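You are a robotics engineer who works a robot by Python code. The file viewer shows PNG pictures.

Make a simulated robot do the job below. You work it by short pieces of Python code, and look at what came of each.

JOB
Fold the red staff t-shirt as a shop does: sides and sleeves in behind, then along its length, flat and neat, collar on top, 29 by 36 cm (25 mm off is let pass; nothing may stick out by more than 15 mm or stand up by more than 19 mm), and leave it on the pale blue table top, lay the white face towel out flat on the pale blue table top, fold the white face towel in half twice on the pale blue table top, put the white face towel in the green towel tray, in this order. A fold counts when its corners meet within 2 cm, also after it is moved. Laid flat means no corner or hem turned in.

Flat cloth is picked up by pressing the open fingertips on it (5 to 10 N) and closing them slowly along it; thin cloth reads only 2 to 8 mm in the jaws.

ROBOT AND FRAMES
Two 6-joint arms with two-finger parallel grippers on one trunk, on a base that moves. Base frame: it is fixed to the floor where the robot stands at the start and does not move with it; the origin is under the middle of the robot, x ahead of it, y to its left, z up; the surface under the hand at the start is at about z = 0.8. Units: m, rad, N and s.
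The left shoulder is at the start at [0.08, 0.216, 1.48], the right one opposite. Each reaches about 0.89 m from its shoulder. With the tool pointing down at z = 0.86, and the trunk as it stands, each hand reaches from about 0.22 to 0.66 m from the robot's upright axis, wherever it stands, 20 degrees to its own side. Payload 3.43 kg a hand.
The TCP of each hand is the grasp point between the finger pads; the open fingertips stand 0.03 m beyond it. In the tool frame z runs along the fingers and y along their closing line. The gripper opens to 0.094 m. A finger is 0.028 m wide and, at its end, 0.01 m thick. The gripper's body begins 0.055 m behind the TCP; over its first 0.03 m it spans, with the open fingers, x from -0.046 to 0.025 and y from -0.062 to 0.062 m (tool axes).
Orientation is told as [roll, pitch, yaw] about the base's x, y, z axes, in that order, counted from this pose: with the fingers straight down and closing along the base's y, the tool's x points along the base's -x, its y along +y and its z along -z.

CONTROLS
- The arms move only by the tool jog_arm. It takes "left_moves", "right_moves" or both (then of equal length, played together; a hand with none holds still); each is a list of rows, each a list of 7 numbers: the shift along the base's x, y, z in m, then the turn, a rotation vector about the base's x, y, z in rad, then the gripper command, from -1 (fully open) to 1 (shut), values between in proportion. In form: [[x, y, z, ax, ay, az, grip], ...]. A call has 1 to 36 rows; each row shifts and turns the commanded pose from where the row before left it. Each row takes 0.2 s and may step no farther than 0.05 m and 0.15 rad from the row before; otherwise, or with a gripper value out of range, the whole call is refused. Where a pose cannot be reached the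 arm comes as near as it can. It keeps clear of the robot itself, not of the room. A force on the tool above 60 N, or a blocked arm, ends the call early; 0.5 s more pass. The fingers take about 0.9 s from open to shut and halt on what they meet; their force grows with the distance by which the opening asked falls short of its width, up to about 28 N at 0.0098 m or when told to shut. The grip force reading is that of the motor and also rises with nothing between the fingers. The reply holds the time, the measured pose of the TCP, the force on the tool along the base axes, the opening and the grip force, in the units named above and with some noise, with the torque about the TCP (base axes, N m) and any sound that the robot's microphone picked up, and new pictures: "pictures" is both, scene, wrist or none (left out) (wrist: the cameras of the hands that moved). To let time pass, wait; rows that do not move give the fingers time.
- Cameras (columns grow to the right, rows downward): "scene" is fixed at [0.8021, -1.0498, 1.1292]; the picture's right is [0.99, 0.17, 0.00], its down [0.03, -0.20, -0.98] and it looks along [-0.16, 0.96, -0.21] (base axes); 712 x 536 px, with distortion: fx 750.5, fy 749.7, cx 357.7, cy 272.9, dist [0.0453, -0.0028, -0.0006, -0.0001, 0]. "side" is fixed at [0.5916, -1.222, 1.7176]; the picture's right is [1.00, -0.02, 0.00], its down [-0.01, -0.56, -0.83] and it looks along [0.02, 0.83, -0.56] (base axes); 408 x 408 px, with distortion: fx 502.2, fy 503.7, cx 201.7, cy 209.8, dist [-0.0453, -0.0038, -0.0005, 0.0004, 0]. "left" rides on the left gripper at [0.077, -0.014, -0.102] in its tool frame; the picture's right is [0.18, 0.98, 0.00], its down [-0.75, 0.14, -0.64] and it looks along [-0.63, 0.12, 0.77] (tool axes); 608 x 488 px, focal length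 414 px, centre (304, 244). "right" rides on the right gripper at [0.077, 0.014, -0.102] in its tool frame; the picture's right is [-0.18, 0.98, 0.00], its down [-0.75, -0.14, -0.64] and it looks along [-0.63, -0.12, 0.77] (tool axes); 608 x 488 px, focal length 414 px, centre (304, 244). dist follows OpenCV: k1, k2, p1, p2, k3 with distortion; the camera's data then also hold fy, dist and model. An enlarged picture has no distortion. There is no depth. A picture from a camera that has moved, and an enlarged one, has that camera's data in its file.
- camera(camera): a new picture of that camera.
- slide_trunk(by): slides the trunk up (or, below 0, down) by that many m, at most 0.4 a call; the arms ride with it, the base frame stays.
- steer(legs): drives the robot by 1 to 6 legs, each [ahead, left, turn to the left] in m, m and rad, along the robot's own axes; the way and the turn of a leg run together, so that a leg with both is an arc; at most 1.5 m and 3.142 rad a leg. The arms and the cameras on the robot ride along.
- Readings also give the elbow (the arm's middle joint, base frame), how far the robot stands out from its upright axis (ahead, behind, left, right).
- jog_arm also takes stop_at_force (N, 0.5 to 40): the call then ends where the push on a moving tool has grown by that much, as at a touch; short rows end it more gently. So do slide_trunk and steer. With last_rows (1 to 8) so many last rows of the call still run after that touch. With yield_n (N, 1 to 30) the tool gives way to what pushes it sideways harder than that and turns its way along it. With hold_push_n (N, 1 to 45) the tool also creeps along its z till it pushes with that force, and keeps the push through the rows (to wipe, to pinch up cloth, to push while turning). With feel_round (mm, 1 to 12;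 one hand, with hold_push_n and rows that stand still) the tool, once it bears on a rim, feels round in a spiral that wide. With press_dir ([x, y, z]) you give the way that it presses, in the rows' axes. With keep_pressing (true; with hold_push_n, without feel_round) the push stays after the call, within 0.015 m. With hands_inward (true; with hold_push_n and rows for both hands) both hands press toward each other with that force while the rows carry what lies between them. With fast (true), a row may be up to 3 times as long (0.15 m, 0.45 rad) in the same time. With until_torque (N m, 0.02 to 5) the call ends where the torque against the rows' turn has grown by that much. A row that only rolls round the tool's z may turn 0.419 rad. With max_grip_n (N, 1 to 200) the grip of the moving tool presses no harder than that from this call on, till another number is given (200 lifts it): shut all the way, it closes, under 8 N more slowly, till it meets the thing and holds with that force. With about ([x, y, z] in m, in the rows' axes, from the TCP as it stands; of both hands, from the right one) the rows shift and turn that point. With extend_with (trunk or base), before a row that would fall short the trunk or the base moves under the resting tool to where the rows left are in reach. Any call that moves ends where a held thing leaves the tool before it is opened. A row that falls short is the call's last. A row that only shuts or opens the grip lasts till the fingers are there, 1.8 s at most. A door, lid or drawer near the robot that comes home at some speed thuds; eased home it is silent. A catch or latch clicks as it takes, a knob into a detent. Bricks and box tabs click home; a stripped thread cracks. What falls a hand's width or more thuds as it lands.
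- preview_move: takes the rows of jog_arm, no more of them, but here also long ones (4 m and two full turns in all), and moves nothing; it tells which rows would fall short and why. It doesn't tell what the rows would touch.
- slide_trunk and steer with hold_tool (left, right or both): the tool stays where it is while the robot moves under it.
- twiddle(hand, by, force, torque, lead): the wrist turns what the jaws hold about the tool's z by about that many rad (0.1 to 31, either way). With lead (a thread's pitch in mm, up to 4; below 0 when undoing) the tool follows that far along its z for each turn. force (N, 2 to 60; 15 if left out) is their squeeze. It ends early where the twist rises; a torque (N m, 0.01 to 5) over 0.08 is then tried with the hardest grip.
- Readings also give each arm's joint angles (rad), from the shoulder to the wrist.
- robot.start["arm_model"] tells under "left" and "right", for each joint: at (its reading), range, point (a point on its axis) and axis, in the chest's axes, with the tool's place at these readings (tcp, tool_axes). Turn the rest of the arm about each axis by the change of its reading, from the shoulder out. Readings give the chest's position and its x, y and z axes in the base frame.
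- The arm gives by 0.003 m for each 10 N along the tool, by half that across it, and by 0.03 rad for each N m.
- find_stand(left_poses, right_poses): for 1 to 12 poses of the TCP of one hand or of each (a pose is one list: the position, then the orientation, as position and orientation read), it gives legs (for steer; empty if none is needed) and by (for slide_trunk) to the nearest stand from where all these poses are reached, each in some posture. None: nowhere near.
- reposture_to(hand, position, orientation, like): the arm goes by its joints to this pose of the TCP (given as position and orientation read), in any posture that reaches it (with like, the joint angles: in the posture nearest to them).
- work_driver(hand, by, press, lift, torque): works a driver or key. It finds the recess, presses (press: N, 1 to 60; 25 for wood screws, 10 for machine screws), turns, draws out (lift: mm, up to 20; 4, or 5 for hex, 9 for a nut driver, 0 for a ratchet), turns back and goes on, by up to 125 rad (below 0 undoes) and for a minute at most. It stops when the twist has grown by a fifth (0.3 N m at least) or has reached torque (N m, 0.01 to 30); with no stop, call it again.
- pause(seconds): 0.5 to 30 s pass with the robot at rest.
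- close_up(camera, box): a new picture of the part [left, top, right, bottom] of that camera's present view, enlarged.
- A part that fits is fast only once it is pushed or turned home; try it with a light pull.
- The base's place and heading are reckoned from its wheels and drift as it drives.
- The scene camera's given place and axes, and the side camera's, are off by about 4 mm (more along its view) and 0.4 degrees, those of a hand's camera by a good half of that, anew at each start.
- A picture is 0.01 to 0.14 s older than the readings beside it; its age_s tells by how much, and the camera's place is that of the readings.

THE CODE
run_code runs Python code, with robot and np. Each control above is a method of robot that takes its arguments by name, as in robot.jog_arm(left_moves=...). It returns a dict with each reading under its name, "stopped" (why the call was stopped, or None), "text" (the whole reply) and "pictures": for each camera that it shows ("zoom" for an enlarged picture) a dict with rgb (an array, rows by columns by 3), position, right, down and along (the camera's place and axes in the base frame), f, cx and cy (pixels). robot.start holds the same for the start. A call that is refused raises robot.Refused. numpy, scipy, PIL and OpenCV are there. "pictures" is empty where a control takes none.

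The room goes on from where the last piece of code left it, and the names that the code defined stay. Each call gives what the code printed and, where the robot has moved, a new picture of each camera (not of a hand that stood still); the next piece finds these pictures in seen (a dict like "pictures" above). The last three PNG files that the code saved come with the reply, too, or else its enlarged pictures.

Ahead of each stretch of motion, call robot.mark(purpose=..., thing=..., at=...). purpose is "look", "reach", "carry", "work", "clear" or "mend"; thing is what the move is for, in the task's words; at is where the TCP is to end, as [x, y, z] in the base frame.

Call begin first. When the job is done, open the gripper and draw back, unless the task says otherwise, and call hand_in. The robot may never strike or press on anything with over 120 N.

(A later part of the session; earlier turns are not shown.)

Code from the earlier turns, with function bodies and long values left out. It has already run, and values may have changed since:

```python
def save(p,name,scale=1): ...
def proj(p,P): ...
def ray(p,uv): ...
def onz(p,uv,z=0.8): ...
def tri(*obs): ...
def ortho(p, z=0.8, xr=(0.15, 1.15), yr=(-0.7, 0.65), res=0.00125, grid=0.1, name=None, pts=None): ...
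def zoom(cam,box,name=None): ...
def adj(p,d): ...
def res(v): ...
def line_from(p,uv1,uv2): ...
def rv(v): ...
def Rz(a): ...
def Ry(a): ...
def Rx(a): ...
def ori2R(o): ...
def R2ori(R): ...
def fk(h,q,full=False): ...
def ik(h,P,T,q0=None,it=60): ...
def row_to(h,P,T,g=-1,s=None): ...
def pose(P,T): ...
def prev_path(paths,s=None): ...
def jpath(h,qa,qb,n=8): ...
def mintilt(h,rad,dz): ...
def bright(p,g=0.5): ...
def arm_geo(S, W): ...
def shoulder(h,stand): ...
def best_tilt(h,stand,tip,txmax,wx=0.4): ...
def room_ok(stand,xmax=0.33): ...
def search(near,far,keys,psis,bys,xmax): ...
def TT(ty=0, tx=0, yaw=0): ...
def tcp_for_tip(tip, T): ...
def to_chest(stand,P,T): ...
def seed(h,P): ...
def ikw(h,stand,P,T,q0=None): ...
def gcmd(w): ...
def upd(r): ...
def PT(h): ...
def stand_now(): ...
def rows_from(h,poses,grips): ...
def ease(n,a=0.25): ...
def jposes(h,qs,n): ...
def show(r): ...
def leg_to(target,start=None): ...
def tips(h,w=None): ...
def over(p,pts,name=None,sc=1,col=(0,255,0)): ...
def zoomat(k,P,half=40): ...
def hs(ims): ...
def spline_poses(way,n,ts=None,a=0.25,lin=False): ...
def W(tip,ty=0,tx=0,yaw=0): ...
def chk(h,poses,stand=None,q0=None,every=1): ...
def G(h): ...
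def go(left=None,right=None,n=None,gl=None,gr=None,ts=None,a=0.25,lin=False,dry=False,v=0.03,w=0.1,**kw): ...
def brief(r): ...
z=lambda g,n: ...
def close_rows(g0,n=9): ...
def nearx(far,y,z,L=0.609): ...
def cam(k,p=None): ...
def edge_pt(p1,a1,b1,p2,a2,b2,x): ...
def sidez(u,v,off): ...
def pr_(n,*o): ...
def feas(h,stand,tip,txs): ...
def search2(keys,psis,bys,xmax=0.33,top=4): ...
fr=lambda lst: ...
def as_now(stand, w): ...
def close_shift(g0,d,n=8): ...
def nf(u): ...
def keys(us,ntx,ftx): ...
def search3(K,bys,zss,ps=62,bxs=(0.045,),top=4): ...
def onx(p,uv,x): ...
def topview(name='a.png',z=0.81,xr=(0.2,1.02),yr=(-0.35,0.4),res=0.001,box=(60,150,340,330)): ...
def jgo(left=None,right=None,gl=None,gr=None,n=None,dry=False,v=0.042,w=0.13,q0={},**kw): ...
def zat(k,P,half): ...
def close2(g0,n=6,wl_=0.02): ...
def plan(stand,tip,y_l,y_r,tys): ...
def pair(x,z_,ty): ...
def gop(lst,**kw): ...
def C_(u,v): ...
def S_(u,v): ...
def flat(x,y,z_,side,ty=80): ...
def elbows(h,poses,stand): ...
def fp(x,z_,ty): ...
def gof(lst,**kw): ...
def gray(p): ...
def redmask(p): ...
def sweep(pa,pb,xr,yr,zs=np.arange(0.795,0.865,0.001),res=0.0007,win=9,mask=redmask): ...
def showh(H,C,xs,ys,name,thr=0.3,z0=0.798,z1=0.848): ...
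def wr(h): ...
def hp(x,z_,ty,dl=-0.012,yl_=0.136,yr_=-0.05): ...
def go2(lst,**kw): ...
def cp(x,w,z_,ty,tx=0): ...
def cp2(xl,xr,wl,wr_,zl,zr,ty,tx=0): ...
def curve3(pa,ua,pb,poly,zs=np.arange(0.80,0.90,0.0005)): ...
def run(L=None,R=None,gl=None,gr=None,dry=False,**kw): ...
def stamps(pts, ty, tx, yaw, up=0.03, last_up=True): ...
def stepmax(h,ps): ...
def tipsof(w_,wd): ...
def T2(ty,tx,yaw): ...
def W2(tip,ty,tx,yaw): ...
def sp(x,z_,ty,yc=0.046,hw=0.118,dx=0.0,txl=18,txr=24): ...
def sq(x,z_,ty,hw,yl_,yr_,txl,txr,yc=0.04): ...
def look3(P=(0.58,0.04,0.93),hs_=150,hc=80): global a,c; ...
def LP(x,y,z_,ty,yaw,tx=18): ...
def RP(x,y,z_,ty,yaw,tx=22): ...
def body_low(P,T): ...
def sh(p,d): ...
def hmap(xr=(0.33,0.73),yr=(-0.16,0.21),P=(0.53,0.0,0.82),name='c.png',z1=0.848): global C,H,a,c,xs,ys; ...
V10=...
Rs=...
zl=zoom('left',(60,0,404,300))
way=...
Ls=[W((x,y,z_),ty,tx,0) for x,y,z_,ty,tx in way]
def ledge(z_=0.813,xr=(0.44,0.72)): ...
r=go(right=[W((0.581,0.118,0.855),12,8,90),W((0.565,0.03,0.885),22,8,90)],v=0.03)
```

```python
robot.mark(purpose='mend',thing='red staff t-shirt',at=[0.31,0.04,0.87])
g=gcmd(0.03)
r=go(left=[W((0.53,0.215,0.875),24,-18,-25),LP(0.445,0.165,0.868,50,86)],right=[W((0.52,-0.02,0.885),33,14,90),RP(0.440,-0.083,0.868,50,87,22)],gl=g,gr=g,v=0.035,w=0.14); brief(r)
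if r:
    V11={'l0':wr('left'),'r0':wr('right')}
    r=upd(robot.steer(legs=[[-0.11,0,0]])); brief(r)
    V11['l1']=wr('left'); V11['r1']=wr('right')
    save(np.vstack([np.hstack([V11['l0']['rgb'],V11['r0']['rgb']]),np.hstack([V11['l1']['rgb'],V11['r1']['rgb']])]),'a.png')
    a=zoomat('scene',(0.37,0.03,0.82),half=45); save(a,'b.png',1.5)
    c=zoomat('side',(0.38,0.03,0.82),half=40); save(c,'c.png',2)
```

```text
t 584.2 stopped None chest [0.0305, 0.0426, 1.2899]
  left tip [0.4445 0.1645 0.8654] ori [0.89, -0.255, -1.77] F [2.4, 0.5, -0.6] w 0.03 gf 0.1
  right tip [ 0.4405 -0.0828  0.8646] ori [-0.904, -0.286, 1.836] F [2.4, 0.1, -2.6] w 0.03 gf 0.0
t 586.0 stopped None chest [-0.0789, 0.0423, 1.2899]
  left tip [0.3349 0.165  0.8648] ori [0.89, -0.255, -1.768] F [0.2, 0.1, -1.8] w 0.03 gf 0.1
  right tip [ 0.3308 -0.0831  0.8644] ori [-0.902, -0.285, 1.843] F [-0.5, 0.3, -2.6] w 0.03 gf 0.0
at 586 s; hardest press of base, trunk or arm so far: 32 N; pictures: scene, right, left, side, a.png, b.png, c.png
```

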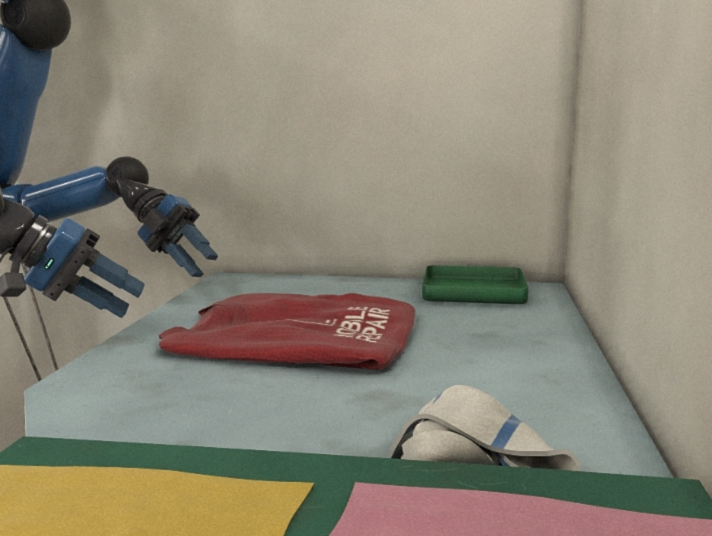

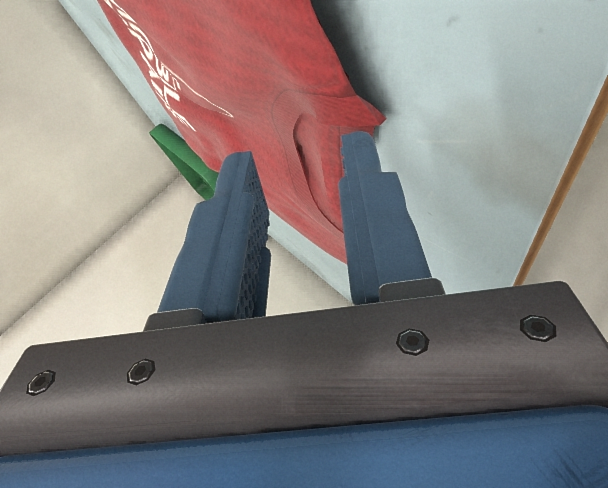

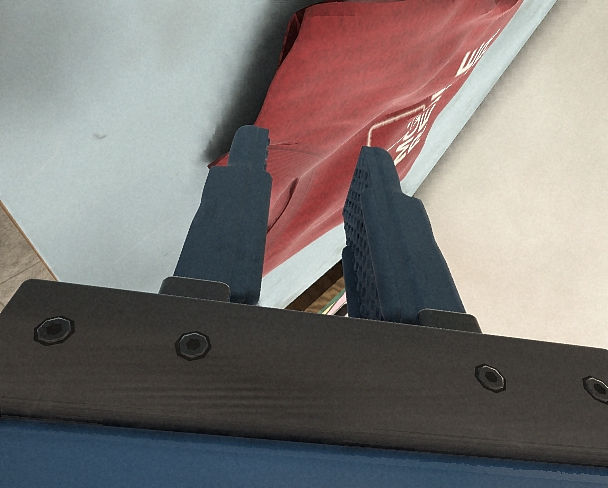

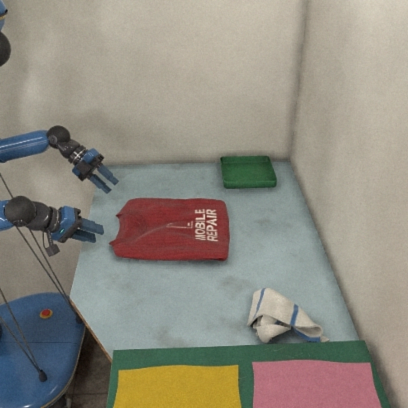

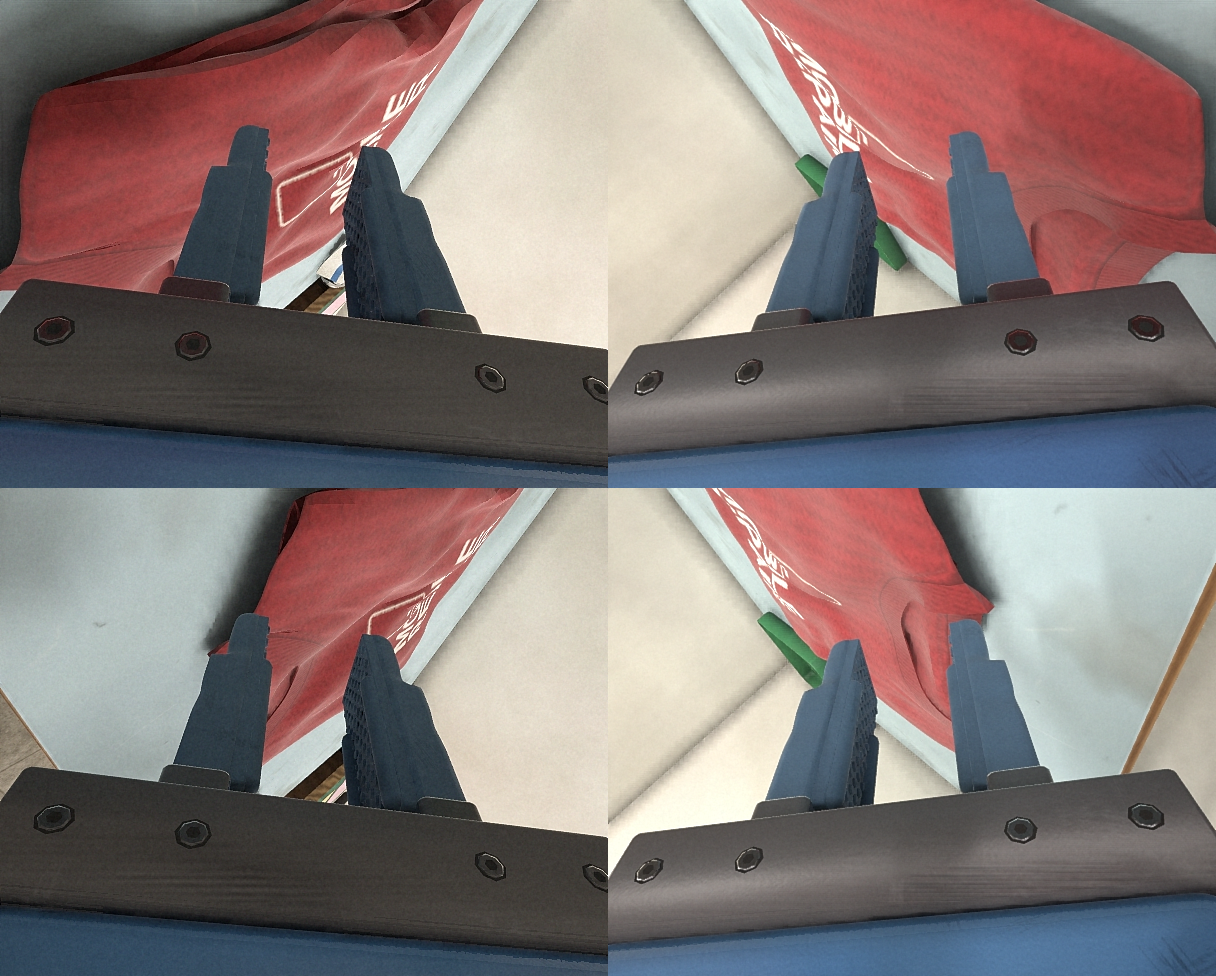

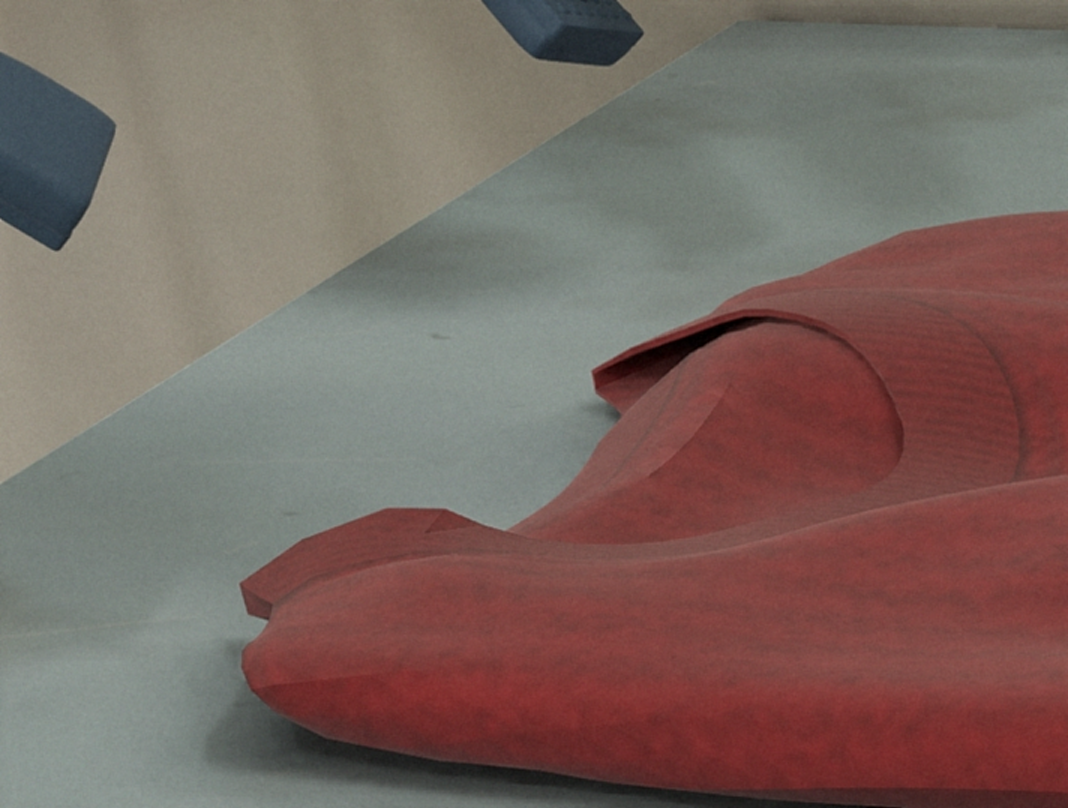

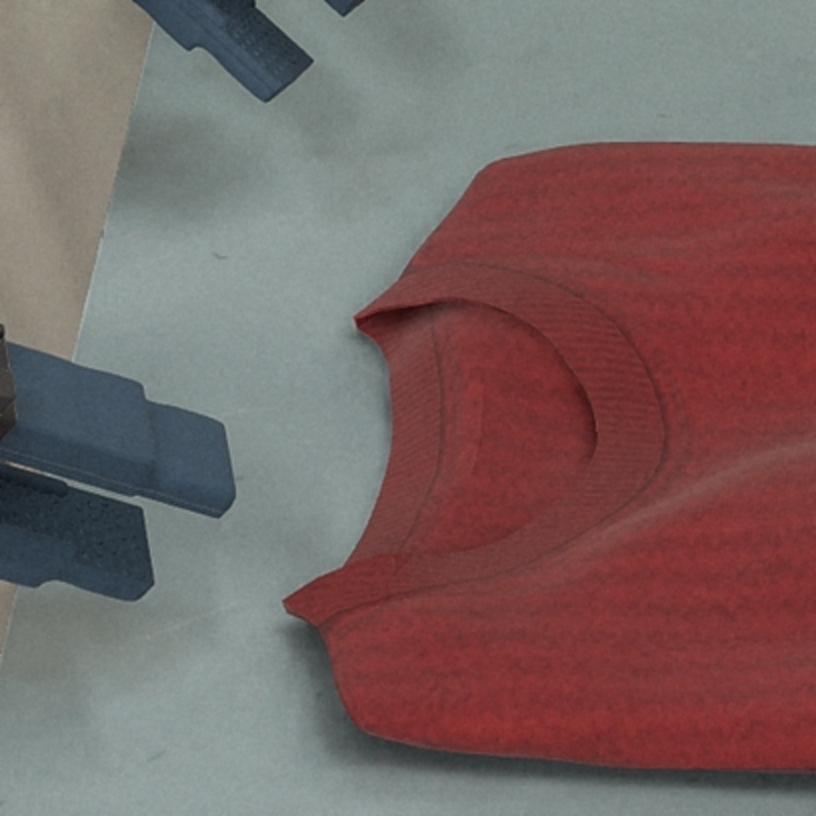

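```python
for nm,u1,u2 in [('R corner',(262,693),(365,730)),('R collar base',(272,615),(322,625)),('R tip',(242,585),(284,603)),('L corner',(908,232),(487,165)),('L base',(735,295),(403,275)),('L tip',(594,372),(355,318))]:
    X,e=tri((a,np.array(u1)/1.5),(c,np.array(u2)/2)); print(nm,X.round(3),np.round(e,1))
print('L corner w',tri((V11['l0'],(38,97)),(V11['l1'],(304,9))))
print('R base w',tri((V11['r0'],(597,218)),(V11['r1'],(356,95))))
zl=zoom('left',(170,0,400,185)); zr=zoom('right',(230,0,460,185)); V11['zl']=zl; V11['zr']=zr
save(np.hstack([bright(zl) if False else zl['rgb'],zr['rgb']]),'a.png')
i1=ortho(V11['l0'],z=0.815,xr=(0.33,0.45),yr=(0.08,0.22),res=0.0003,grid=0.01)
i2=ortho(V11['r0'],z=0.815,xr=(0.33,0.45),yr=(-0.14,0.0),res=0.0003,grid=0.01)
i3=ortho(zl,z=0.815,xr=(0.33,0.45),yr=(0.08,0.22),res=0.0003,grid=0.01)
i4=ortho(zr,z=0.815,xr=(0.33,0.45),yr=(-0.14,0.0),res=0.0003,grid=0.01)
save(np.vstack([np.hstack([i1,i2]),np.hstack([i3,i4])]),'b.png')
```

```text
R corner [ 0.38  -0.108  0.813] [0.4 0.1]
R collar base [ 0.361 -0.058  0.81 ] [4.8 2. ]
R tip [ 0.35  -0.047  0.81 ] [0.7 0.3]
L corner [0.388 0.173 0.817] [2.4 1. ]
L base [0.37  0.115 0.816] [16.9  7.3]
L tip [0.352 0.101 0.807] [0.3 0.1]
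L corner w (array([0.38504066, 0.1833081 , 0.81352984]), [1.1512402594509221, 0.7562294538619363])
R base w (array([ 0.35805932, -0.06113642,  0.81245034]), [0.047365761287651714, 0.08602360261699919])
at 586 s; hardest press of base, trunk or arm so far: 32 N; pictures: a.png, b.png
```

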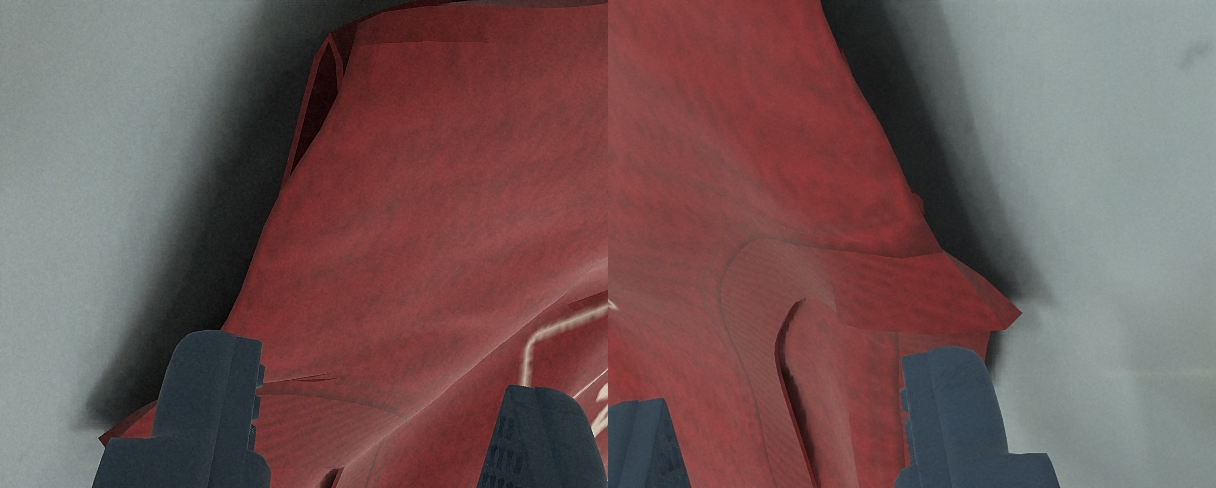

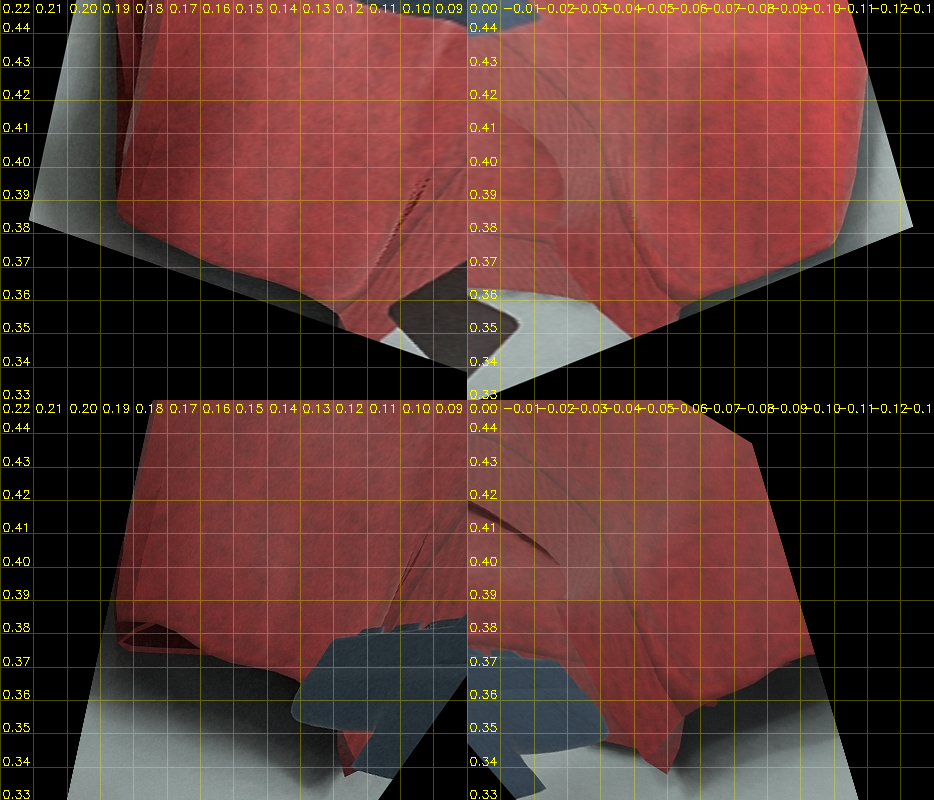

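```python
def EP(h,E,w,ty,tx,yaw):
    T=T2(ty,-tx,-yaw) if h=='left' else T2(ty,tx,yaw)
    u=T[:,1]*np.sign(T[2,1]); tip=np.array(E,float)+u*w/2
    return (tip-0.03*T[:,2],T)
L1=EP('left',(0.348,0.155,0.8085),0.08,76,17,86); R1=EP('right',(0.345,-0.089,0.8085),0.08,76,17,86)
print(body_low(*L1),body_low(*R1),L1[1][:,0].round(3),R1[1][:,0].round(3))
r=go(left=[L1],right=[R1],gl=gcmd(0.08),gr=gcmd(0.08),v=0.015,w=0.08); brief(r)
def wz(boxl=(100,0,404,244),boxr=(204,0,508,244),name='a.png'):
    global zl,zr
    zl=zoom('left',boxl); zr=zoom('right',boxr); save(np.hstack([zl['rgb'],zr['rgb']]),name,1.25)
if r:
    wz(); a=zoomat('scene',(0.36,0.0,0.82),half=45); save(a,'b.png',1.5)
```

```text
[0.27  0.202 0.804] [ 0.267 -0.136  0.804] [ 0.266  0.954 -0.138] [ 0.266 -0.954 -0.138]
t 587.8 stopped None chest [-0.0821, 0.0428, 1.2902]
  left tip [0.355  0.1579 0.8482] ori [1.337, -0.145, -1.845] F [-6.3, -1.5, 4.5] w 0.0791 gf 0.1
  right tip [ 0.352 -0.091  0.848] ori [-1.34, -0.145, 1.847] F [-6.6, 3.0, 7.0] w 0.0791 gf 0.2
at 588 s; hardest press of base, trunk or arm so far: 32 N; pictures: scene, right, left, side, a.png, b.png
```

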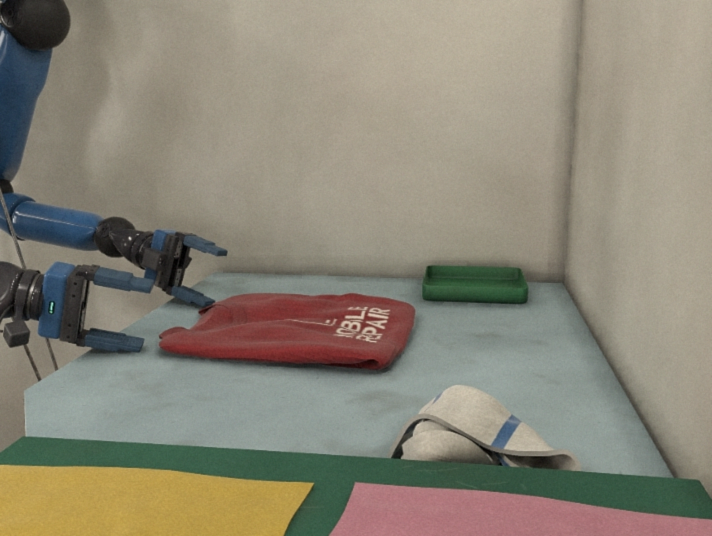

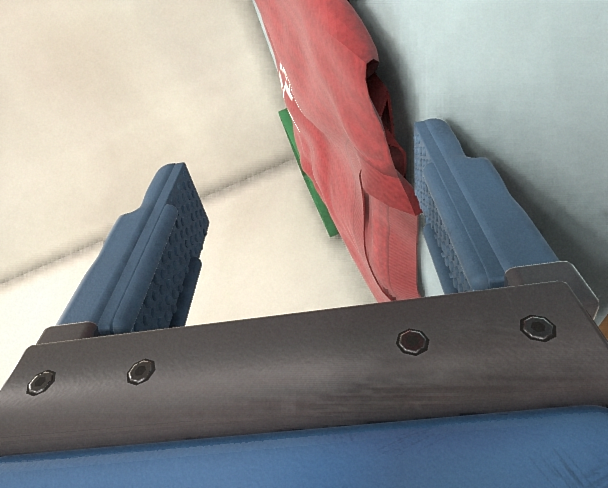

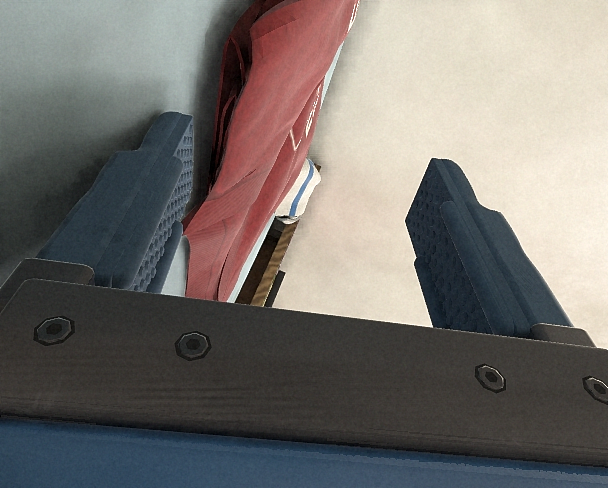

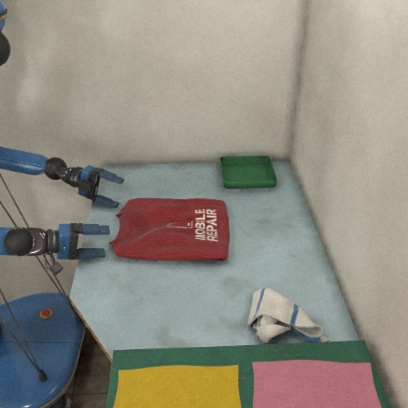

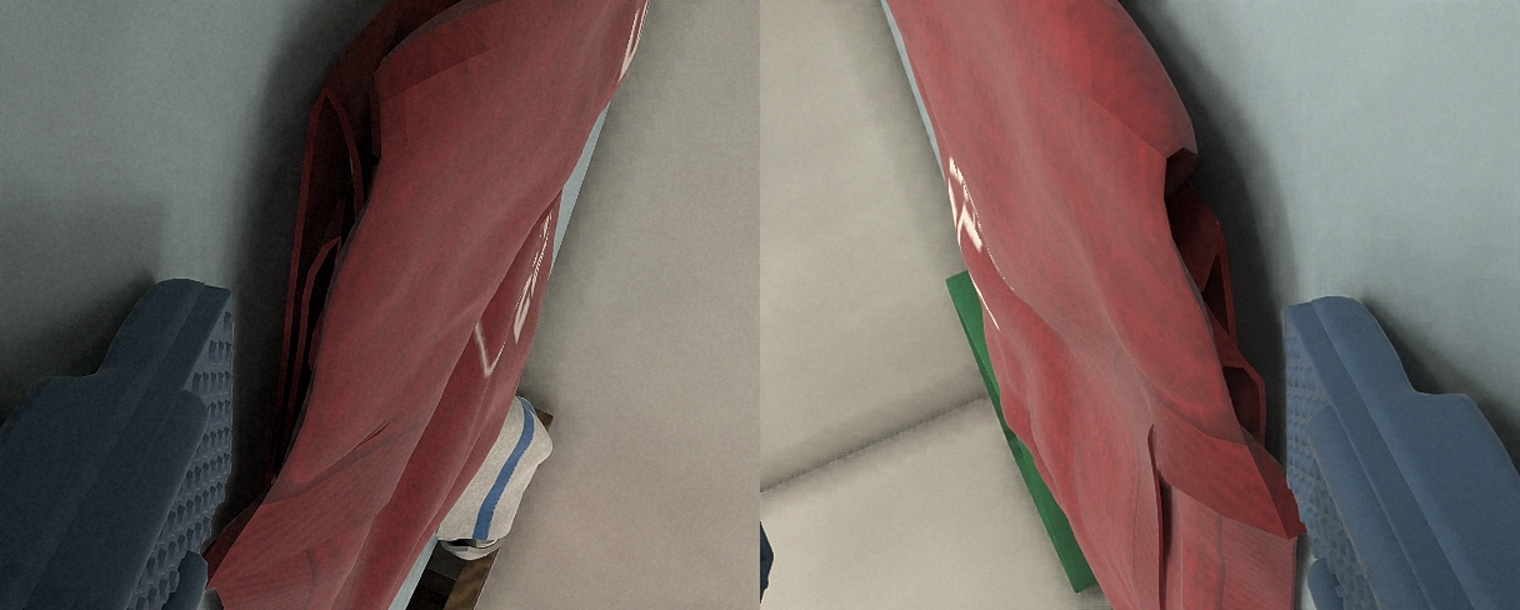

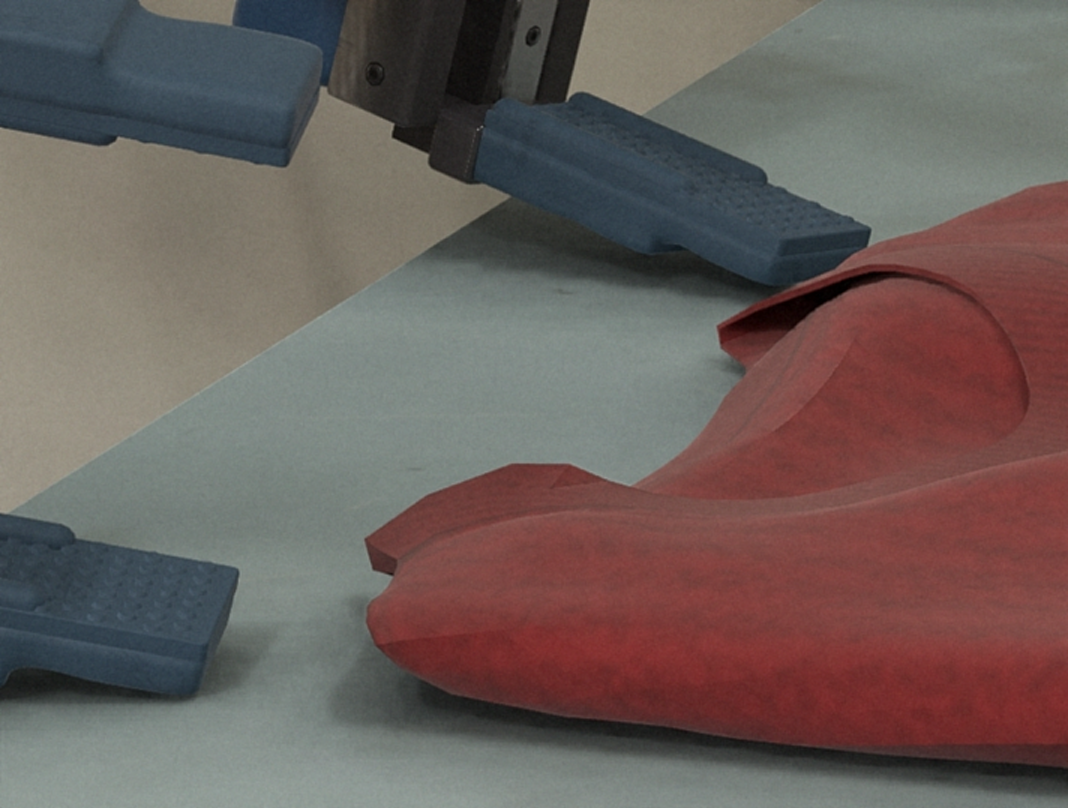

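```python
n=7
Ls=[];Rs=[]
for i in range(1,n+1):
    f=i/n; yw=86+8*min(1,i/2); zz=0.8095 if i==1 else 0.8085
    Ls.append(EP('left',(0.346+(0.381-0.346)*f,0.155+(0.145-0.155)*f,zz),0.08,76,17,yw))
    Rs.append(EP('right',(0.343+(0.376-0.343)*f,-0.090+(-0.080+0.090)*f,zz),0.08,76,17,yw))
r=run(Ls,Rs); brief(r)
if r:
    wz((60,0,364,244),(244,0,548,244)); a=zoomat('scene',(0.36,0.0,0.82),half=45); save(a,'b.png',1.5)
```

```text
t 589.9 stopped None chest [-0.0831, 0.0423, 1.2899]
  left tip [0.3878 0.1424 0.8486] ori [1.337, 0.003, -1.876] F [-9.8, 3.1, 6.4] w 0.0788 gf 0.1
  right tip [ 0.3822 -0.08    0.8484] ori [-1.332, 0.002, 1.868] F [-10.9, -4.2, 7.7] w 0.0788 gf 0.1
at 590 s; hardest press of base, trunk or arm so far: 32 N; pictures: scene, right, left, side, a.png, b.png
```

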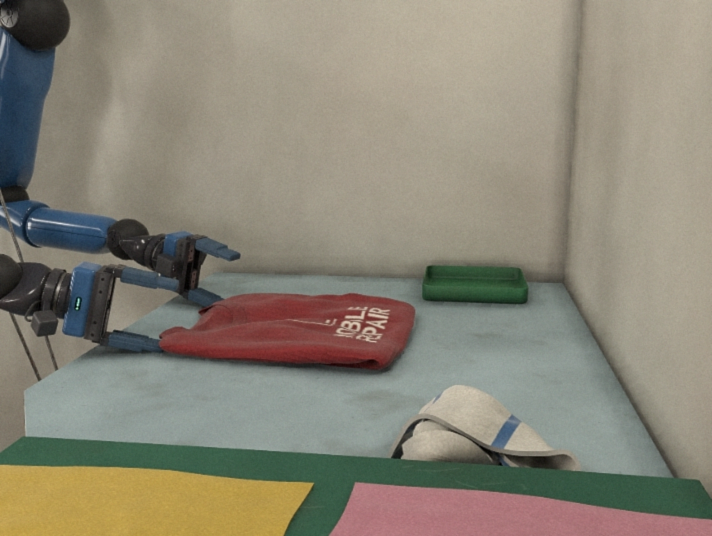

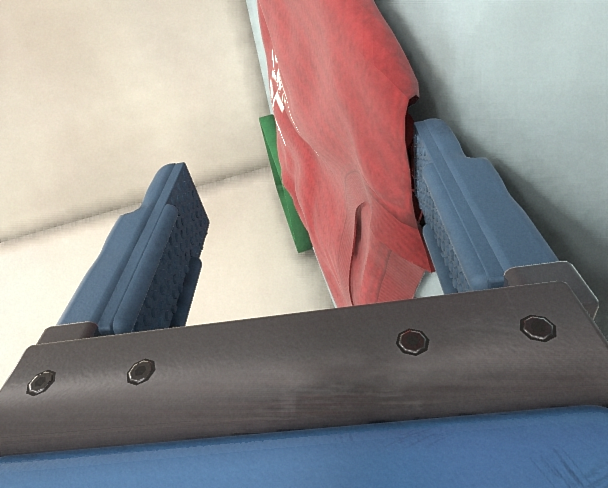

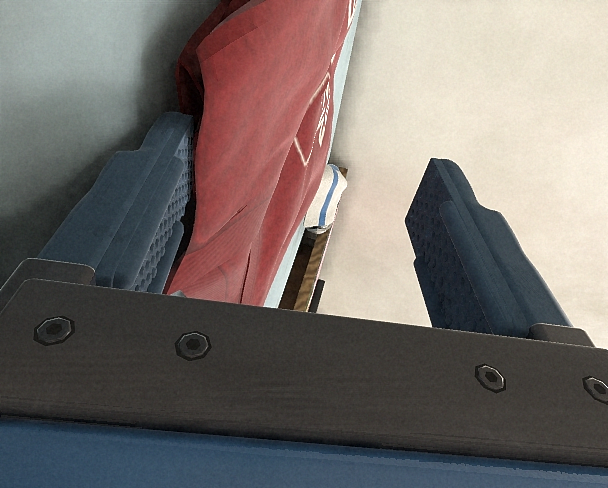

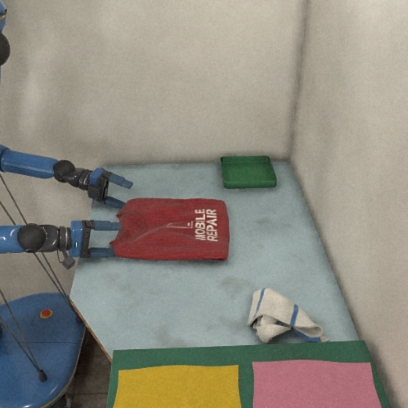

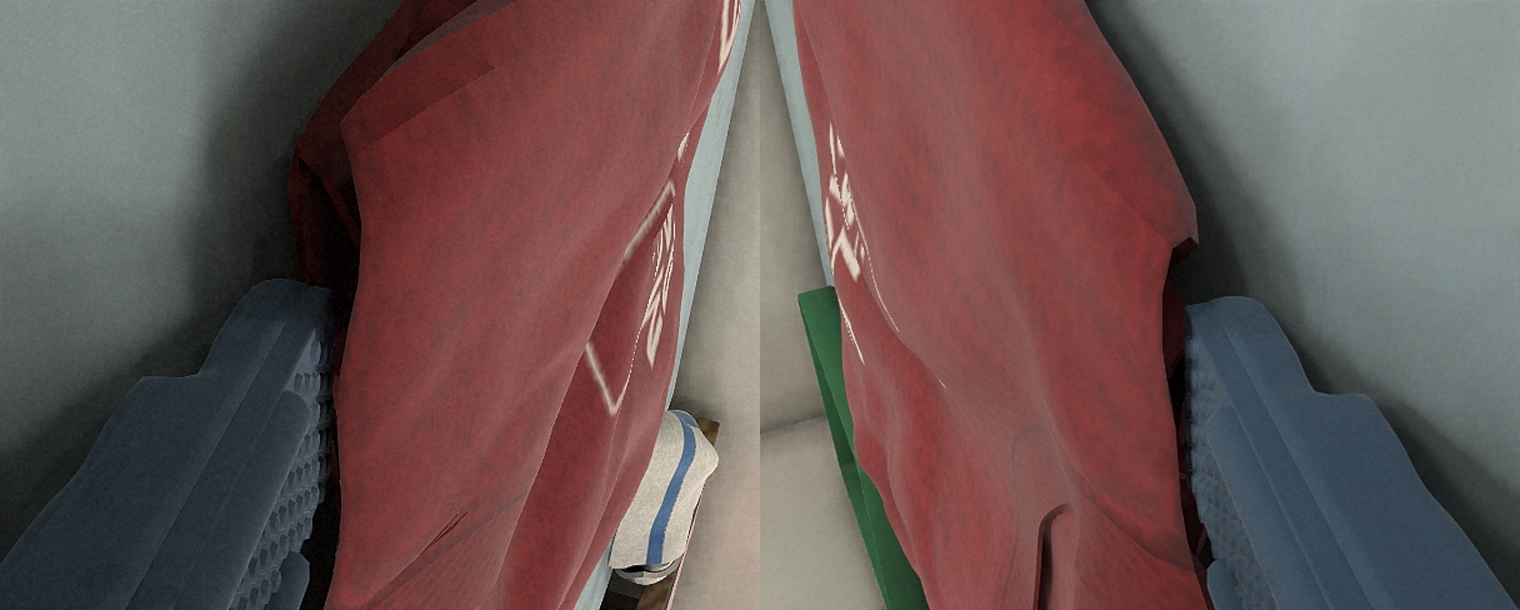

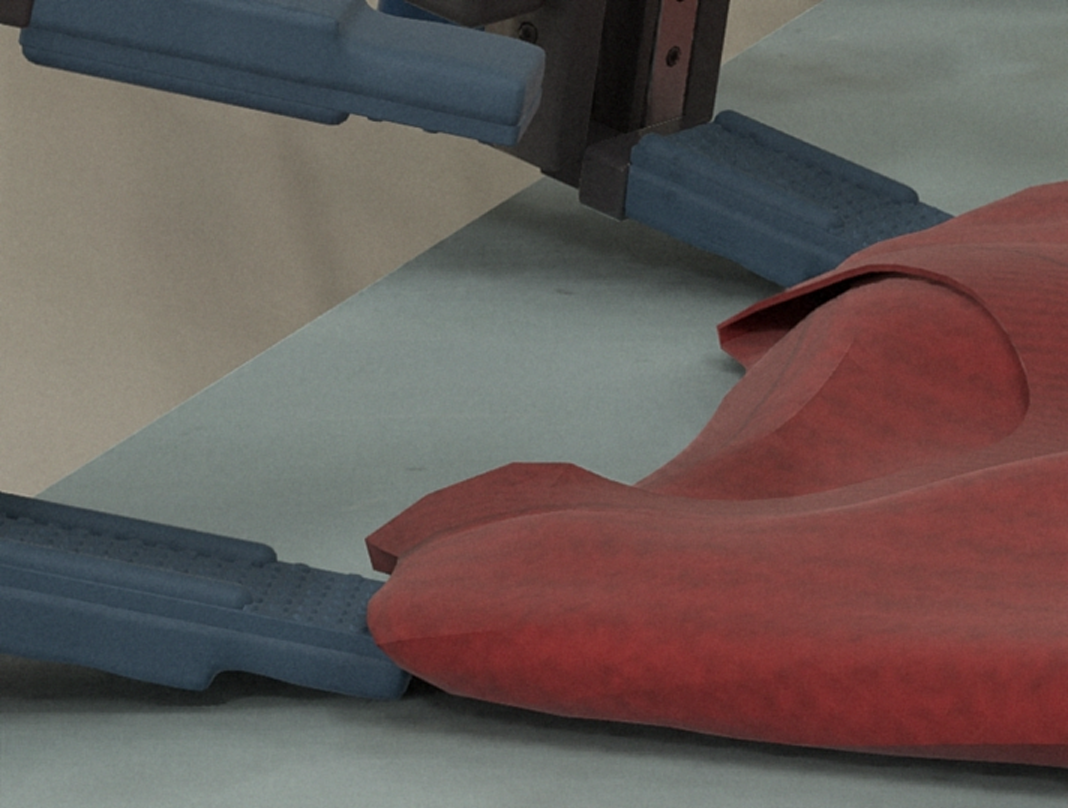

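```python
n=12
ws=np.r_[0.08,0.08,np.linspace(0.08,0.003,n+1)[1:],0.003,0.003]
Ls=[];Rs=[]
for i,w_ in enumerate(ws):
    f=(0.08-w_)/0.077; ty=76-16*f; zz=0.8115 if i==0 else 0.8122+0.002*f
    dx=0 if i==0 else 0.003
    Ls.append(EP('left',(0.380+dx,0.144,zz),w_,ty,17,94-2*f))
    Rs.append(EP('right',(0.375+dx,-0.079,zz),w_,ty,17,94-2*f))
gs=[gcmd(w_) for w_ in np.r_[ws[1:],0.003]]
gs=[1.0 if g_>gcmd(0.004) else g_ for g_ in gs]
print(np.round(gs,2),body_low(*Ls[-1]))
r=run(Ls,Rs,gs,gs); brief(r)
if r:
    wz((160,20,460,260),(150,20,450,260)); a=zoomat('scene',(0.36,0.0,0.82),half=45); save(a,'b.png',1.5)
```

```text
[-0.7  -0.57 -0.43 -0.29 -0.16 -0.02  0.12  0.25  0.39  0.53  0.66  0.8
  1.    1.    1.    1.  ] [0.29  0.195 0.799]
t 594.1 stopped None chest [-0.079, 0.0423, 1.2899]
  left tip [0.3891 0.1434 0.8103] ori [1.07, -0.115, -1.847] F [0.9, 1.4, 0.5] w 0.0027 gf 10.6
  right tip [ 0.3855 -0.0766  0.8102] ori [-1.072, -0.113, 1.855] F [0.0, 0.0, -1.9] w 0.0027 gf 9.4
at 594 s; hardest press of base, trunk or arm so far: 32 N; pictures: scene, right, left, side, a.png, b.png
```

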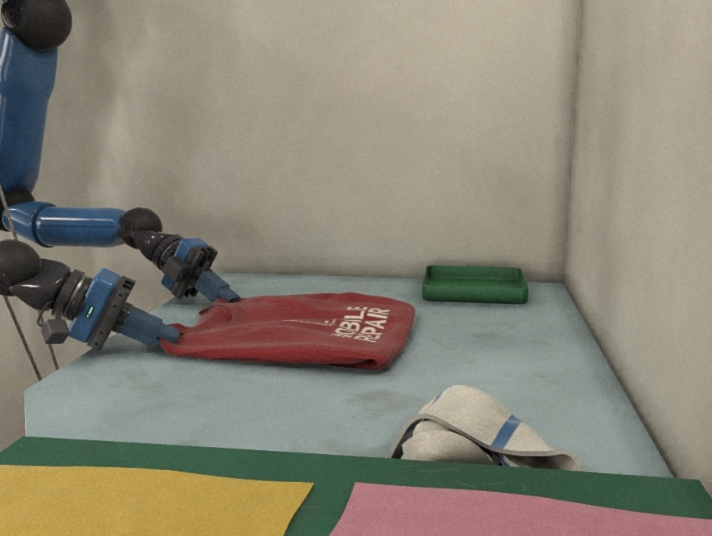

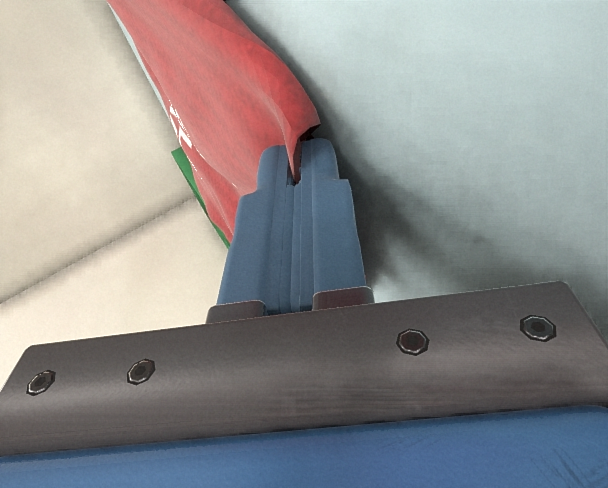

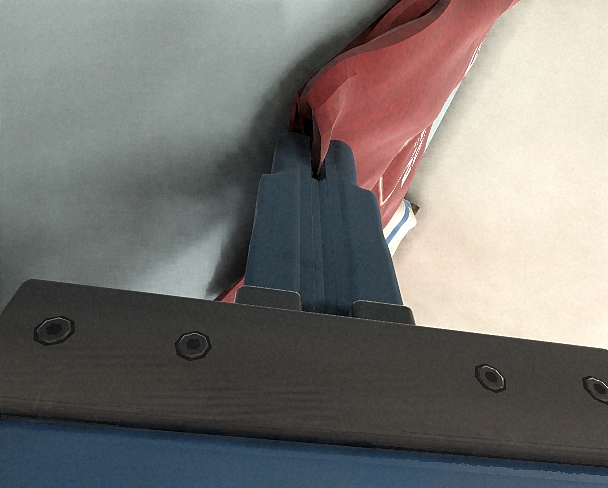

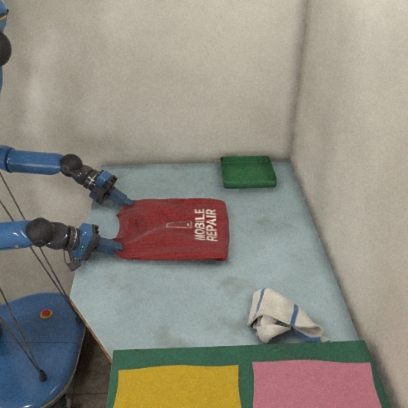

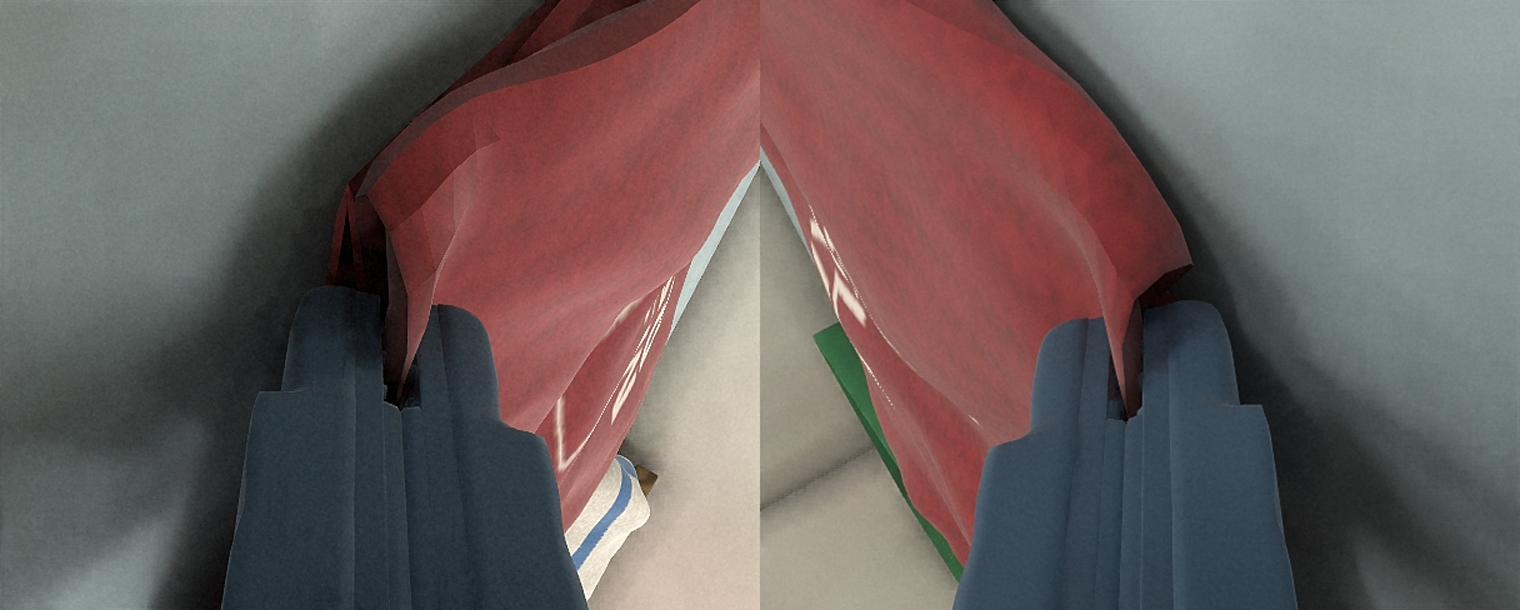

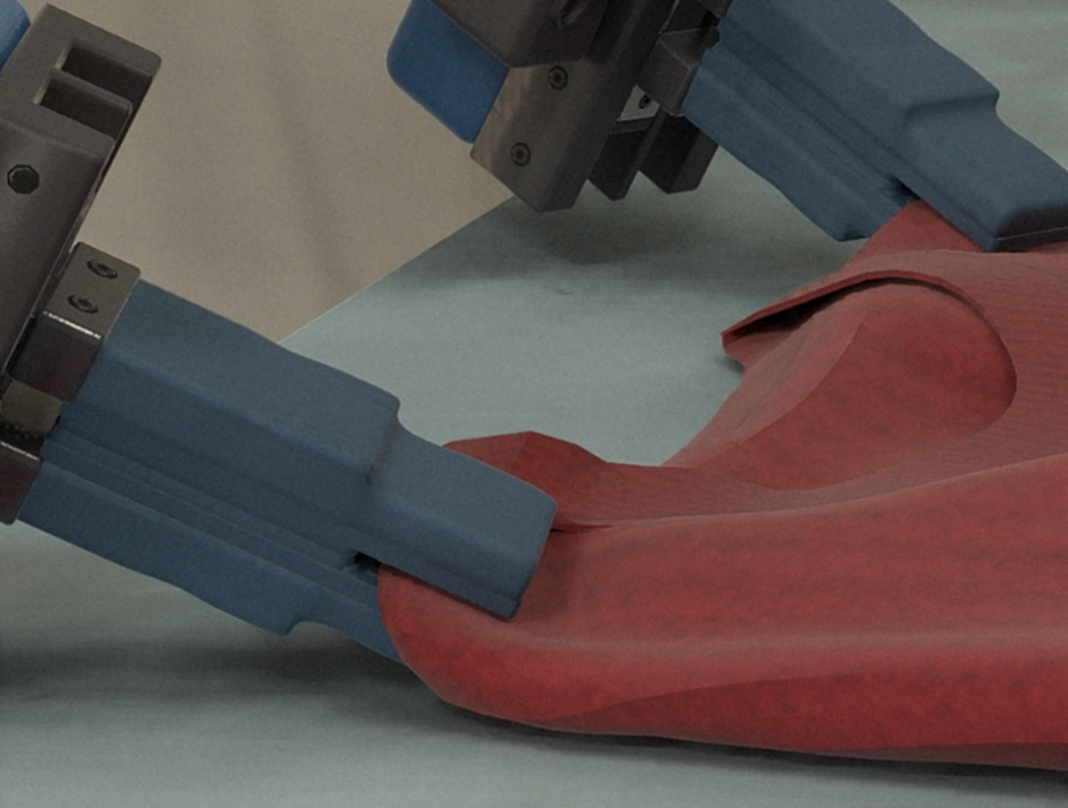

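```python
Lw=[LP(0.410,0.141,0.875,62,80),LP(0.50,0.116,0.96,58,55,20),LP(0.60,0.080,1.045,50,35,22),LP(0.675,0.056,1.108,44,20,22)]
Rw=[RP(0.405,-0.075,0.872,62,80,20),RP(0.482,-0.062,0.943,60,60),RP(0.55,-0.056,0.995,55,50),RP(0.60,-0.055,1.035,52,45)]
robot.mark(purpose='mend',thing='red staff t-shirt',at=[0.66,0.06,1.12])
r=go(left=Lw,right=Rw,v=0.028,w=0.1); brief(r)
look3((0.58,0.04,0.92),145,78)
```

```text
t 599.8 stopped None chest [-0.0784, 0.0424, 1.2899]
  left tip [0.676  0.0563 1.0971] ori [-0.033, -0.84, -0.487] F [0.0, -0.7, -2.4] w 0.0027 gf 11.2
  right tip [ 0.6005 -0.055   1.0246] ori [-0.6, -0.805, 1.232] F [-1.2, -0.6, -3.1] w 0.0027 gf 9.2
at 601 s; hardest press of base, trunk or arm so far: 32 N; pictures: scene, right, left, side, a.png, b.png
```

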